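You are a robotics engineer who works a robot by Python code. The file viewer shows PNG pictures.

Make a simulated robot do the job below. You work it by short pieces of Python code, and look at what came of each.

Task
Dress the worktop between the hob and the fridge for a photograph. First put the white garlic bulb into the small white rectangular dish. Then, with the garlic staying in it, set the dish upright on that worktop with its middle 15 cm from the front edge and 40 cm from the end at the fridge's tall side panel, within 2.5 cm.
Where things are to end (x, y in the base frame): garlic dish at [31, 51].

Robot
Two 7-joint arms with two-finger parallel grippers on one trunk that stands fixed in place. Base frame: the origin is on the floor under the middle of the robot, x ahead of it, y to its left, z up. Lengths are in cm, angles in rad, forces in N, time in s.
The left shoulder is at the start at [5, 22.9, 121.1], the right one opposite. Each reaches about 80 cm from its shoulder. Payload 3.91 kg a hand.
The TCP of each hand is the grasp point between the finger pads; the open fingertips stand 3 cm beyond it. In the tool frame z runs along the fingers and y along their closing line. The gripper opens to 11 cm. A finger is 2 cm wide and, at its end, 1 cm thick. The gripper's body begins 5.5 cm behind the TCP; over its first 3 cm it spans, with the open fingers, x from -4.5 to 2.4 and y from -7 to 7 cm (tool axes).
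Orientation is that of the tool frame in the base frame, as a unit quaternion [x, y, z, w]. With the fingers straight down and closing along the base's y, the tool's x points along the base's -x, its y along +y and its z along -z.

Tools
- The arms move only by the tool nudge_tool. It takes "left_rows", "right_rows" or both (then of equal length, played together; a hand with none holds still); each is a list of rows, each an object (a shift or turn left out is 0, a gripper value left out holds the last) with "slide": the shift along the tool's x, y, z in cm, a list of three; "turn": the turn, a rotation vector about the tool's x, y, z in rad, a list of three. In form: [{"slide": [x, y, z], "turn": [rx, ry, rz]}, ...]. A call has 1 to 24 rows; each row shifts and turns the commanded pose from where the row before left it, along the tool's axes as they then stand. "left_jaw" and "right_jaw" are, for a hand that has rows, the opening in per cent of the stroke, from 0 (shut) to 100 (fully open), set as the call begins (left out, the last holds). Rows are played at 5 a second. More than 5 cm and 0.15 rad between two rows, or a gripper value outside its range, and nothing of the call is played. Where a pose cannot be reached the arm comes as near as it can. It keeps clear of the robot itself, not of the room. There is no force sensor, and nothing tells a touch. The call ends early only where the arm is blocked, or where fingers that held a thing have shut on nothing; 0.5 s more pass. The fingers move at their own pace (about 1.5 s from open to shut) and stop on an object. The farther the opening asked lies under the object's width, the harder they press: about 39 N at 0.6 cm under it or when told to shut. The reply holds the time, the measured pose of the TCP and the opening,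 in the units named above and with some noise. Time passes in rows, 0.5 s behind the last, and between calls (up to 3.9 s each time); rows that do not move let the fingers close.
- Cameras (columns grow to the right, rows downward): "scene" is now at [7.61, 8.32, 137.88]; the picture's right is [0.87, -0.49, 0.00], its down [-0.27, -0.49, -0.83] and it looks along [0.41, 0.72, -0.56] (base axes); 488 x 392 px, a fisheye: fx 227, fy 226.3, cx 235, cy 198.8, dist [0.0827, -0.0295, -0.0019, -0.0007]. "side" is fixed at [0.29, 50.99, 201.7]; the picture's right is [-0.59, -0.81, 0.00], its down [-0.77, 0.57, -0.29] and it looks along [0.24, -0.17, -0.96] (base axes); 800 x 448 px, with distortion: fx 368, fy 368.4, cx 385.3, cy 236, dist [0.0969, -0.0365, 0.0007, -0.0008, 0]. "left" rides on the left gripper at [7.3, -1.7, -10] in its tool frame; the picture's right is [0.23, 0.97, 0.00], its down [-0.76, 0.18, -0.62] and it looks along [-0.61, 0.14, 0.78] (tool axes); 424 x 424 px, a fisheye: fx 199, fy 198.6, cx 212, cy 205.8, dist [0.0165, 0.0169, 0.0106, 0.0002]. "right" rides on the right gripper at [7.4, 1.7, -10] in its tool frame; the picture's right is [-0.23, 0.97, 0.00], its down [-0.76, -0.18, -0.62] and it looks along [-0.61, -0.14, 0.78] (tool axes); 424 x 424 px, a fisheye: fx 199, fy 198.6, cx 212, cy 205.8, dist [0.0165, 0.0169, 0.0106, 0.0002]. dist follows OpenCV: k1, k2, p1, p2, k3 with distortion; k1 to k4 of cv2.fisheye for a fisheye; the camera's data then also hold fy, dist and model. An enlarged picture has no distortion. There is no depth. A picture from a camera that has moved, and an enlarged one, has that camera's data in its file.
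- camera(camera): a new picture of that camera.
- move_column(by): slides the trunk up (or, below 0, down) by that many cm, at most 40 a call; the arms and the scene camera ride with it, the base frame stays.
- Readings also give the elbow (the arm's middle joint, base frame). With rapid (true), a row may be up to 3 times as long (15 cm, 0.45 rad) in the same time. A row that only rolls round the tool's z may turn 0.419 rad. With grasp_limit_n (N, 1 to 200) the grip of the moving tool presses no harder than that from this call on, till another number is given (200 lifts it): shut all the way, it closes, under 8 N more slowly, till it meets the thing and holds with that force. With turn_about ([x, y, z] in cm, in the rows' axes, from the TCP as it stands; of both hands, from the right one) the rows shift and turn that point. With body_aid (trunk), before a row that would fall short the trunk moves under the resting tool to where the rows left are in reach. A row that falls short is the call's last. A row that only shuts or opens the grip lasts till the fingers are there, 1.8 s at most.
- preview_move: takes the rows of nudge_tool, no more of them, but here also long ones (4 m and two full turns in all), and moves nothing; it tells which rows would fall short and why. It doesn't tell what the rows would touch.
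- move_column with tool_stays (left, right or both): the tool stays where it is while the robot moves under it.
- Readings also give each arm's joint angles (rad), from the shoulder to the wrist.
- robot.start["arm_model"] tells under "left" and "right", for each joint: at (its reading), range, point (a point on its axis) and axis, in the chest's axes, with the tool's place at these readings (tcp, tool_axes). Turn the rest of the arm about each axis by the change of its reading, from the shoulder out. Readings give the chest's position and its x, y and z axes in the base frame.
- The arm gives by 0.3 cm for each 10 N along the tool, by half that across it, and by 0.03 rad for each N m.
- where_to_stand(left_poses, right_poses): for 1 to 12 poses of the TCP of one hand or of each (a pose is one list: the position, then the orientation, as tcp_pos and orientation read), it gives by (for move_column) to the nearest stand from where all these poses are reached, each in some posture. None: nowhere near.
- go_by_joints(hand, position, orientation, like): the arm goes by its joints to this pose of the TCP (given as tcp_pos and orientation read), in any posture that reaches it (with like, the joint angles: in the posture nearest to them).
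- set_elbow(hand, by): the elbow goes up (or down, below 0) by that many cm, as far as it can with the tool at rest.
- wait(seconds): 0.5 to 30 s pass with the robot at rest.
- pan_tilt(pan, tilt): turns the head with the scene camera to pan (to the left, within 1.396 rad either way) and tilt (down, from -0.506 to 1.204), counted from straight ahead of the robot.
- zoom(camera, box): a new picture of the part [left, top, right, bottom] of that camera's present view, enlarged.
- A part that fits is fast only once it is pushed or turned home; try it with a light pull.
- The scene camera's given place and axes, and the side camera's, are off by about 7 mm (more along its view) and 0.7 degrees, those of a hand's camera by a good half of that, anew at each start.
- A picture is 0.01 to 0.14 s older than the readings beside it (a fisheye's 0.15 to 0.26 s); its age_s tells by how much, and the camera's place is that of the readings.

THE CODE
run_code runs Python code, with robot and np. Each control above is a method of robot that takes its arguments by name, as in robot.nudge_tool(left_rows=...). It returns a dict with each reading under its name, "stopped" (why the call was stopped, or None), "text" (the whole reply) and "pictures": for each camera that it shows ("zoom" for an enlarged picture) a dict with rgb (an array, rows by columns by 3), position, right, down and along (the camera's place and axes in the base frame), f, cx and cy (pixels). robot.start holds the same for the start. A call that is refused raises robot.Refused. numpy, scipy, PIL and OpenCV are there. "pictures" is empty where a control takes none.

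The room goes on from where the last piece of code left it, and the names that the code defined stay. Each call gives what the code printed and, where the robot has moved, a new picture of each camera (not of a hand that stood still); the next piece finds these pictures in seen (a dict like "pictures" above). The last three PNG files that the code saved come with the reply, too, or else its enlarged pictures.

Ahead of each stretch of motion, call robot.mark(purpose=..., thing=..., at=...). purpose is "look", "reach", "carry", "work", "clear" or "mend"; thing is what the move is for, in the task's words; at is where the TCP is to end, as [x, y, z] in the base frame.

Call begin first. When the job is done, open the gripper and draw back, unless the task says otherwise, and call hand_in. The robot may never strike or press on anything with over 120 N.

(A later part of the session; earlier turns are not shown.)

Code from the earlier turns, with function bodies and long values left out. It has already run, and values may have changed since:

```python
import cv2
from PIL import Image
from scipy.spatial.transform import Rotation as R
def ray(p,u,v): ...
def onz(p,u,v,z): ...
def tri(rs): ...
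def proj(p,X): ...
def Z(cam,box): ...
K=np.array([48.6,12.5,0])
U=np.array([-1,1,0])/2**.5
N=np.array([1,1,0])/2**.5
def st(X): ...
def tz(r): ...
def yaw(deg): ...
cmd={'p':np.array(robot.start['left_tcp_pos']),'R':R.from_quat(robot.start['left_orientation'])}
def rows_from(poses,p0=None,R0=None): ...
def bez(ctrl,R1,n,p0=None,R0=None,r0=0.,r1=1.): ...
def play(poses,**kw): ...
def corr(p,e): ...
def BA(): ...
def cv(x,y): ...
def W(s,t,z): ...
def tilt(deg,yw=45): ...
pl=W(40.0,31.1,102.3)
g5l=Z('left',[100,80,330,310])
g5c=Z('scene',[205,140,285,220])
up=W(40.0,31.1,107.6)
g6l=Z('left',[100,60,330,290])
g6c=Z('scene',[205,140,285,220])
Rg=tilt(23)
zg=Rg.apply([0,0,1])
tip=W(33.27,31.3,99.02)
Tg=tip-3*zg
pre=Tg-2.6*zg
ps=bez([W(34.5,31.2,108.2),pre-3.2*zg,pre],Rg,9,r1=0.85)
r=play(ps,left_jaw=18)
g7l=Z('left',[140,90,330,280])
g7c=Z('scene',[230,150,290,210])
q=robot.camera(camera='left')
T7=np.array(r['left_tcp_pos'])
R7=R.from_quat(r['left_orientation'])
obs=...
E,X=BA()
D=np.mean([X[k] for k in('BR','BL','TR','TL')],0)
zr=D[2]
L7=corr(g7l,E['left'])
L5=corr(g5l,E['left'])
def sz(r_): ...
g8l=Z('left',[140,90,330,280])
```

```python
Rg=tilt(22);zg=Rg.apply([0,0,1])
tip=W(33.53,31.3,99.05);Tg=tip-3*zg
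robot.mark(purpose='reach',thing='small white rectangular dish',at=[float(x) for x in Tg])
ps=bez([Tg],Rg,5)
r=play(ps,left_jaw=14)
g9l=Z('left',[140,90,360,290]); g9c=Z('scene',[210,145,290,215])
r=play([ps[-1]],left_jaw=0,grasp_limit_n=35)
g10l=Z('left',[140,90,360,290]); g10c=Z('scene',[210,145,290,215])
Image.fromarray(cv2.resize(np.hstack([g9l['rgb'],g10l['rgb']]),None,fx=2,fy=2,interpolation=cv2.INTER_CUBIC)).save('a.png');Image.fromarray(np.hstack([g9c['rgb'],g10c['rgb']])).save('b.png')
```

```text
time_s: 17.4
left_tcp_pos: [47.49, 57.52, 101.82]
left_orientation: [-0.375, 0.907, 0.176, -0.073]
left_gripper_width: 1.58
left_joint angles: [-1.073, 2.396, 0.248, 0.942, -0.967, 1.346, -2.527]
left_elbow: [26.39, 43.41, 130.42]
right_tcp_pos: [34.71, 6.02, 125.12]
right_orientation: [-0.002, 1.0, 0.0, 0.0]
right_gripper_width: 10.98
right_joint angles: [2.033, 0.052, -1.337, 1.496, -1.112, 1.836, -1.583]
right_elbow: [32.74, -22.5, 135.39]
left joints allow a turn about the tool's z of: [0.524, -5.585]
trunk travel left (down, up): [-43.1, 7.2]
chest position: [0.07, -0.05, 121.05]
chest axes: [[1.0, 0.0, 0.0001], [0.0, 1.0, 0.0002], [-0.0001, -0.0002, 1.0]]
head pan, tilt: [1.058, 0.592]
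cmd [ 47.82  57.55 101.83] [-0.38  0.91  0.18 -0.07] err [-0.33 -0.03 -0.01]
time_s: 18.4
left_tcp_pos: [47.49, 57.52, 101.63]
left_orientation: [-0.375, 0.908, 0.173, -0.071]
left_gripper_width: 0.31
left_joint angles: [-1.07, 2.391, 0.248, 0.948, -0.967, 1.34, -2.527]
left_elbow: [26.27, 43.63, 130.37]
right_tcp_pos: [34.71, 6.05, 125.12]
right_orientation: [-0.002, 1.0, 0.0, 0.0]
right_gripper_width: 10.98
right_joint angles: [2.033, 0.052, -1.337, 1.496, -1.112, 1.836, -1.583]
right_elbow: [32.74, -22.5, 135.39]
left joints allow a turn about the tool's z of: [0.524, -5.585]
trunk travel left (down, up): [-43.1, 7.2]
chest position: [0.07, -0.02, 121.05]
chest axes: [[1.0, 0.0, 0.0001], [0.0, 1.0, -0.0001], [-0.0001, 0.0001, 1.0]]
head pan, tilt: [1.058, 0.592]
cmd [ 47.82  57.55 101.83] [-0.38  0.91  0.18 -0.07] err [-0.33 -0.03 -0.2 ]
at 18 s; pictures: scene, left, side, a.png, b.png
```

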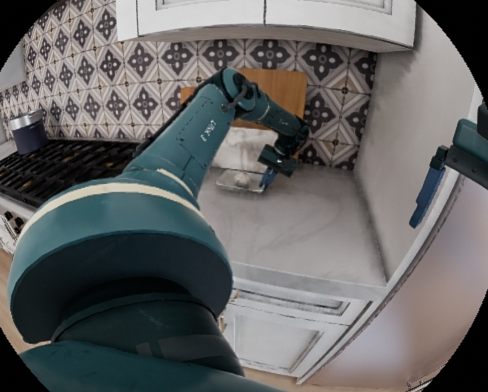

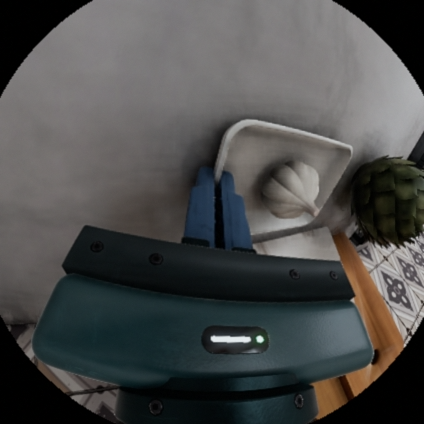

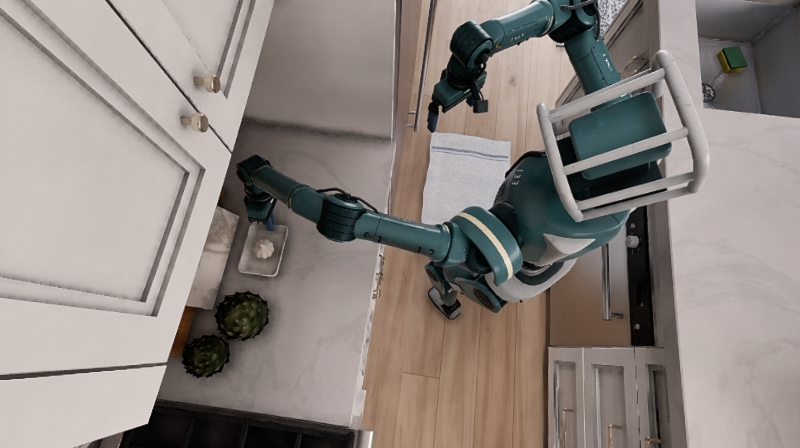

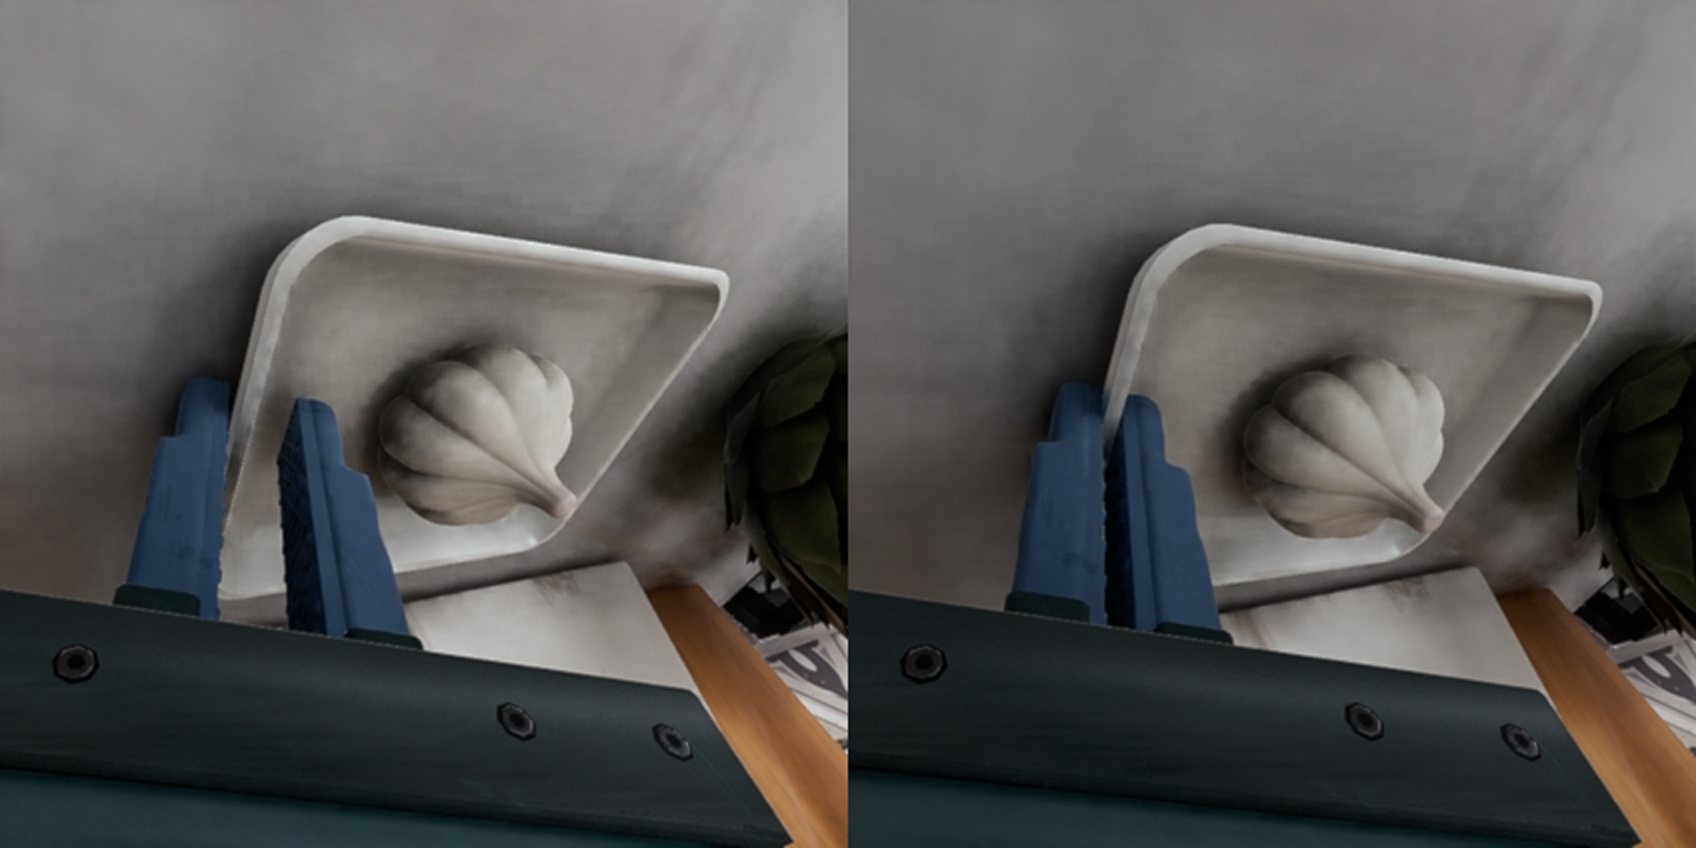

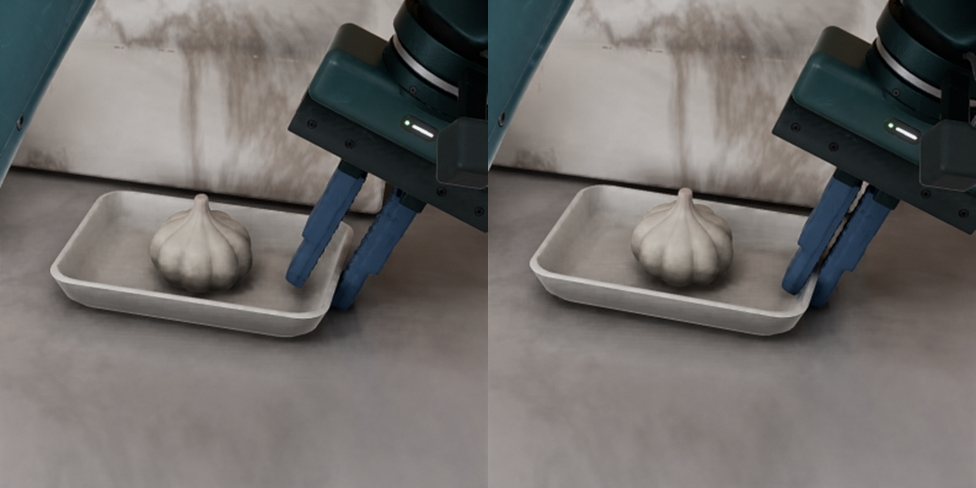

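```python
Ta=np.array(r['left_tcp_pos']);Ra=R.from_quat(r['left_orientation']);tipa=Ta+Ra.apply([0,0,3])
Dn=D+0.4*U; goal=np.array([30.9,51.05,Dn[2]])
Rp=tilt(19.8);zp=Rp.apply([0,0,1])
Tp=tipa+(goal-Dn)-3*zp+[0,0,0.05]
robot.mark(purpose='carry',thing='small white rectangular dish with the garlic',at=[float(x) for x in Tp])
ps=bez([cmd['p']+[0,0,4],Tp+[0,0,4],Tp],Rp,16,r0=0.05,r1=0.5)
r=play(ps)
g11l=Z('left',[140,90,360,290]); g11c=Z('scene',[195,165,285,245])
Image.fromarray(cv2.resize(np.hstack([g10l['rgb'],g11l['rgb']]),None,fx=2,fy=2,interpolation=cv2.INTER_CUBIC)).save('a.png');Image.fromarray(cv2.resize(g11c['rgb'],None,fx=2,fy=2,interpolation=cv2.INTER_CUBIC)).save('b.png')
```

```text
time_s: 21.8
left_tcp_pos: [36.13, 45.74, 101.72]
left_orientation: [-0.379, 0.908, 0.162, -0.068]
left_gripper_width: 0.31
left_joint angles: [-0.548, 2.328, 0.002, 1.838, -1.155, 1.171, -1.991]
left_elbow: [17.85, 45.41, 138.29]
right_tcp_pos: [34.74, 6.03, 125.11]
right_orientation: [-0.001, 1.0, 0.0, 0.0]
right_gripper_width: 10.98
right_joint angles: [2.032, 0.054, -1.339, 1.497, -1.114, 1.834, -1.581]
right_elbow: [32.74, -22.5, 135.39]
left joints allow a turn about the tool's z of: [1.047, -5.061]
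trunk travel left (down, up): [-43.1, 7.2]
chest position: [0.1, -0.04, 121.15]
chest axes: [[1.0, 0.0, -0.0002], [0.0, 1.0, 0.0001], [0.0002, -0.0001, 1.0]]
head pan, tilt: [1.058, 0.592]
cmd [ 36.15  45.5  101.71] [-0.38  0.91  0.16 -0.07] err [-0.02  0.24  0.01]
at 22 s; pictures: scene, left, side, a.png, b.png
```

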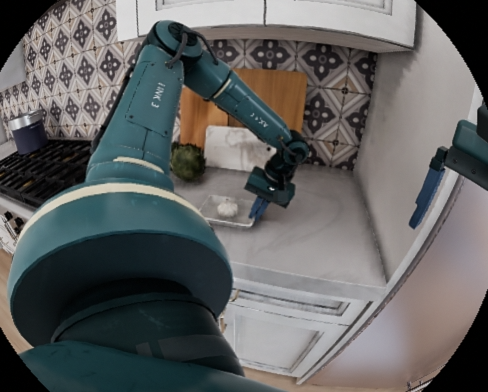

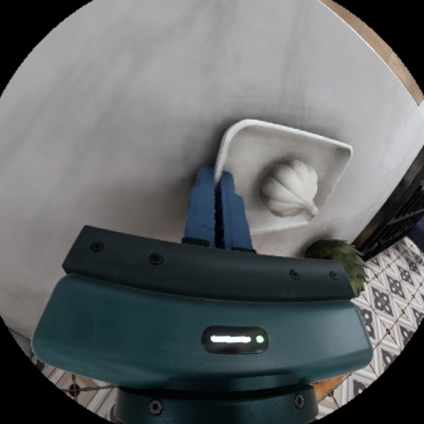

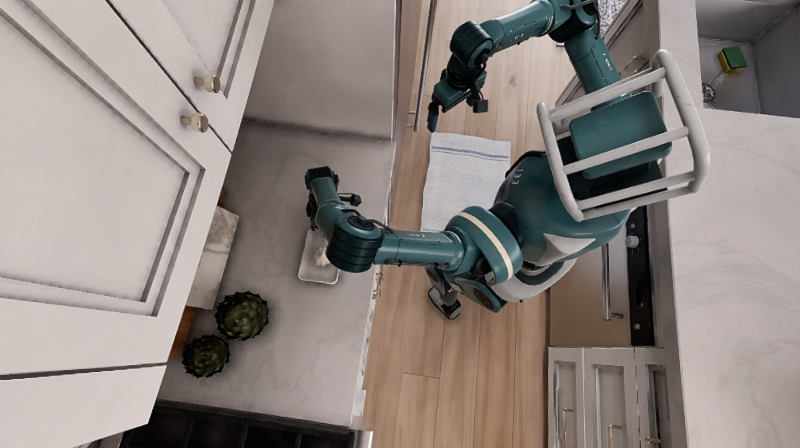

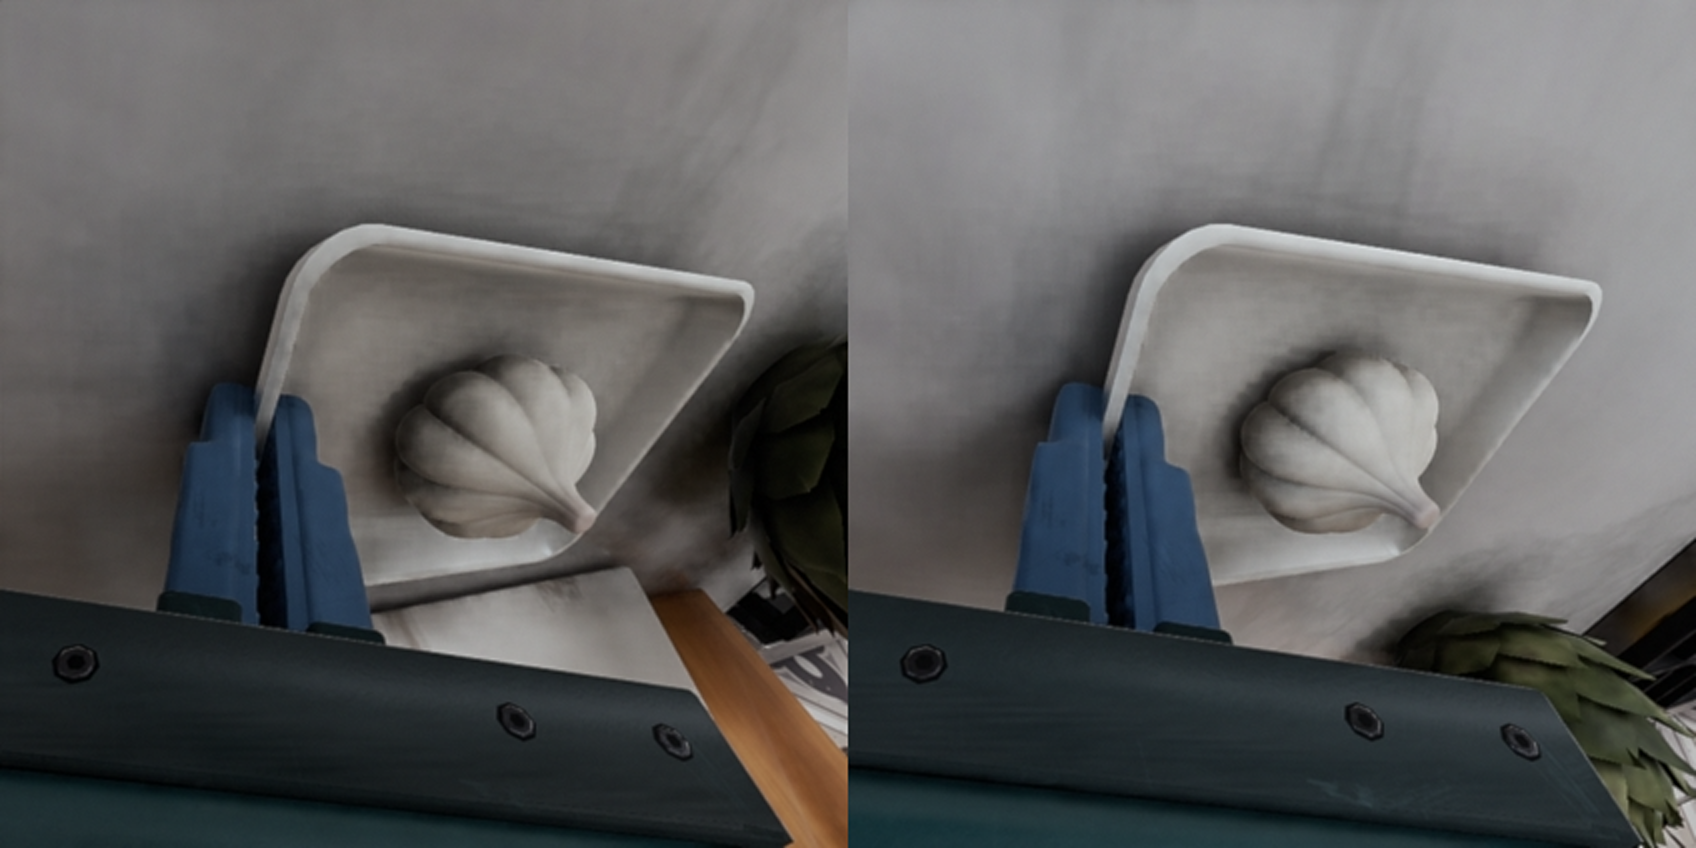

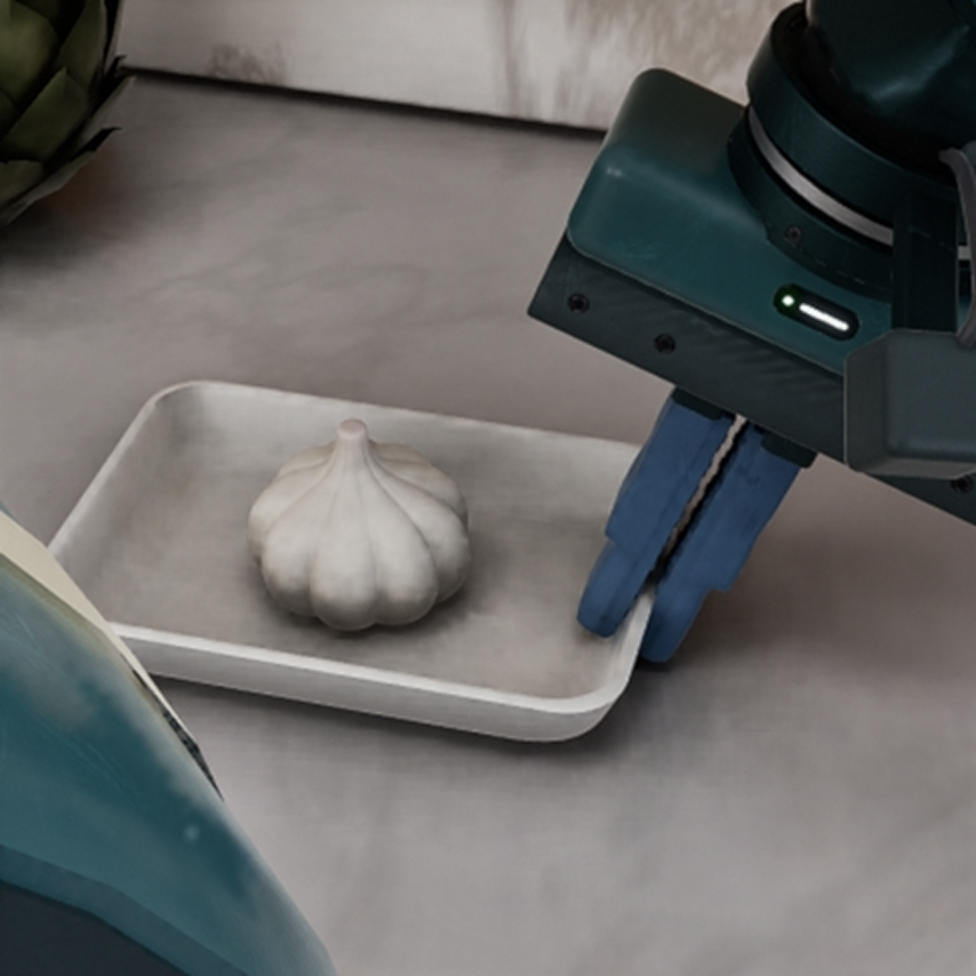

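```python
L11=corr(g11l,E['left'])
c1=onz(L11,(1171-848)/2,240/2,zr);c2=onz(L11,(1417-848)/2,545/2,zr);mid=(c1+c2)/2;print(mid,(mid-X['K'])@U,(mid-X['K'])@N)
assert np.linalg.norm(mid[:2]-[31,51])<1.2
end=W(24,4,118)
robot.mark(purpose='clear',thing='small white rectangular dish',at=[float(x) for x in end])
p0=cmd['p'].copy()
r=play([(p0,Rp)]+[(p0-d*zp,Rp) for d in (0.6,2.0,4.0,6.0)],left_jaw=12)
r=play(bez([cmd['p']-6*zp,end],yaw(45),8),left_jaw=100,grasp_limit_n=200)
fs=Z('side',[270,215,380,295]); fc=Z('scene',[190,165,280,245]); fa=Z('side',[150,100,450,448])
Image.fromarray(fs['rgb']).save('a.png');Image.fromarray(fc['rgb']).save('b.png');Image.fromarray(fa['rgb']).save('c.png')
```

```text
[ 30.66  51.28 100.43] 40.23125676694987 15.010063962453394
time_s: 23.5
left_tcp_pos: [37.81, 44.04, 107.19]
left_orientation: [-0.379, 0.909, 0.162, -0.066]
left_gripper_width: 1.31
left_joint angles: [-0.469, 2.339, 0.101, 1.799, -1.098, 1.34, -2.012]
left_elbow: [16.6, 45.27, 139.39]
right_tcp_pos: [34.71, 6.05, 125.12]
right_orientation: [-0.002, 1.0, 0.0, 0.0]
right_gripper_width: 10.98
right_joint angles: [2.035, 0.052, -1.337, 1.494, -1.112, 1.838, -1.583]
right_elbow: [32.6, -22.23, 135.32]
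left joints allow a turn about the tool's z of: [1.047, -5.061]
trunk travel left (down, up): [-43.1, 7.2]
chest position: [0.04, 0.01, 121.11]
chest axes: [[1.0, 0.0, 0.0], [0.0, 1.0, 0.0], [0.0, 0.0, 1.0]]
head pan, tilt: [1.058, 0.592]
cmd [ 37.59  44.06 107.36] [-0.38  0.91  0.16 -0.07] err [ 0.22 -0.02 -0.17]
time_s: 25.6
left_tcp_pos: [34.4, 32.14, 117.81]
left_orientation: [-0.383, 0.924, 0.003, -0.001]
left_gripper_width: 11.01
left_joint angles: [-0.061, 2.302, 0.236, 2.066, -0.857, 1.356, -1.827]
left_elbow: [8.11, 45.88, 142.01]
right_tcp_pos: [34.72, 6.03, 125.1]
right_orientation: [-0.002, 1.0, 0.0, 0.0]
right_gripper_width: 10.98
right_joint angles: [2.033, 0.052, -1.337, 1.496, -1.112, 1.836, -1.583]
right_elbow: [32.57, -22.58, 135.38]
left joints allow a turn about the tool's z of: [1.396, -5.061]
trunk travel left (down, up): [-43.1, 7.2]
chest position: [-0.02, -0.01, 121.12]
chest axes: [[1.0, 0.0, 0.0], [0.0, 1.0, 0.0002], [0.0, -0.0002, 1.0]]
head pan, tilt: [1.058, 0.592]
cmd [ 34.46  32.3  118.  ] [-0.38  0.92  0.    0.  ] err [-0.06 -0.16 -0.19]
at 26 s; pictures: scene, left, side, a.png, b.png, c.png
```

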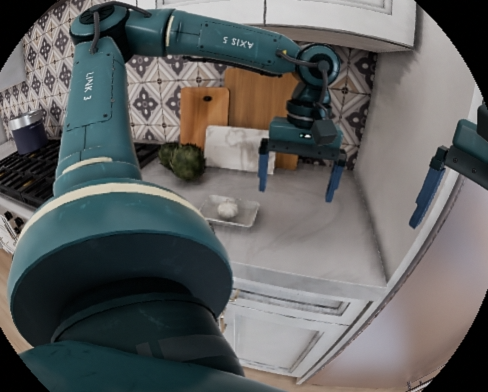

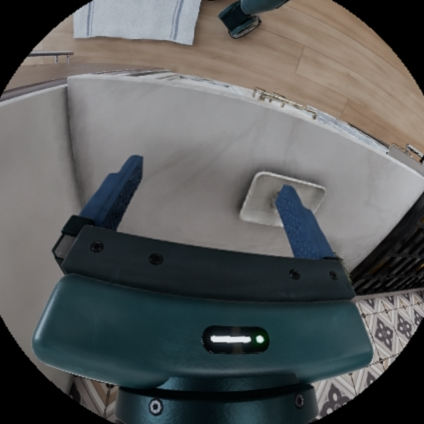

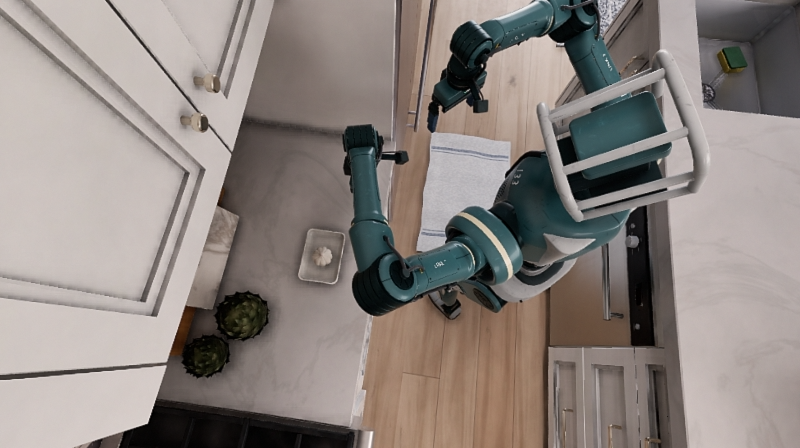

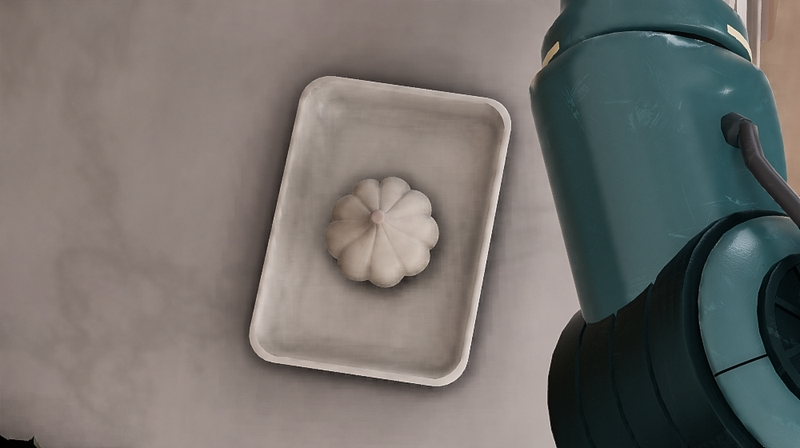

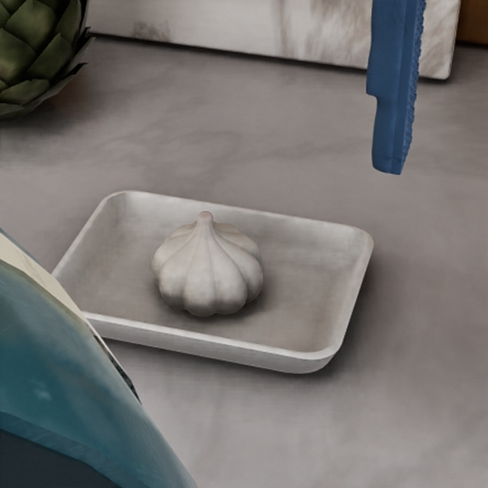

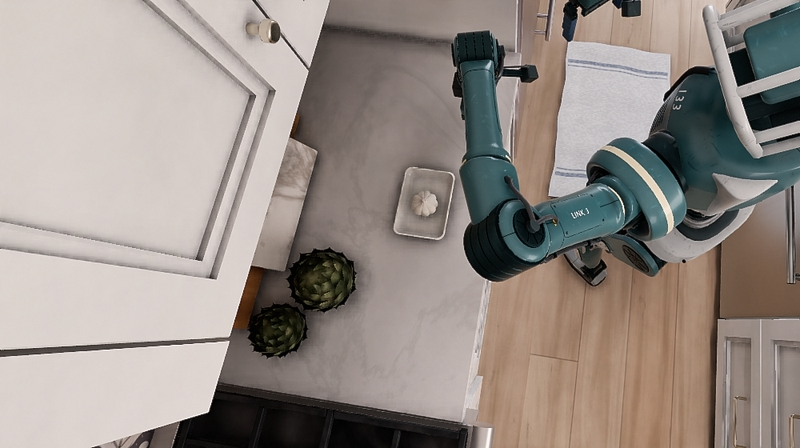

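```python
F=corr(fs,E['side'])
mid=np.mean([onz(F,u,v,zr) for u,v in [(310,82),(506,107),(457,380),(254,352)]],0)
print(mid,'from panel',(mid-X['K'])@U,'from front',(mid-X['K'])@N)
```

```text
[ 30.79  51.21 100.43] from panel 40.08855350946333 from front 15.059312707147408
at 26 s; pictures: none, as the robot has not moved
```

Request:
hand_in()

```text
Handed in.
```

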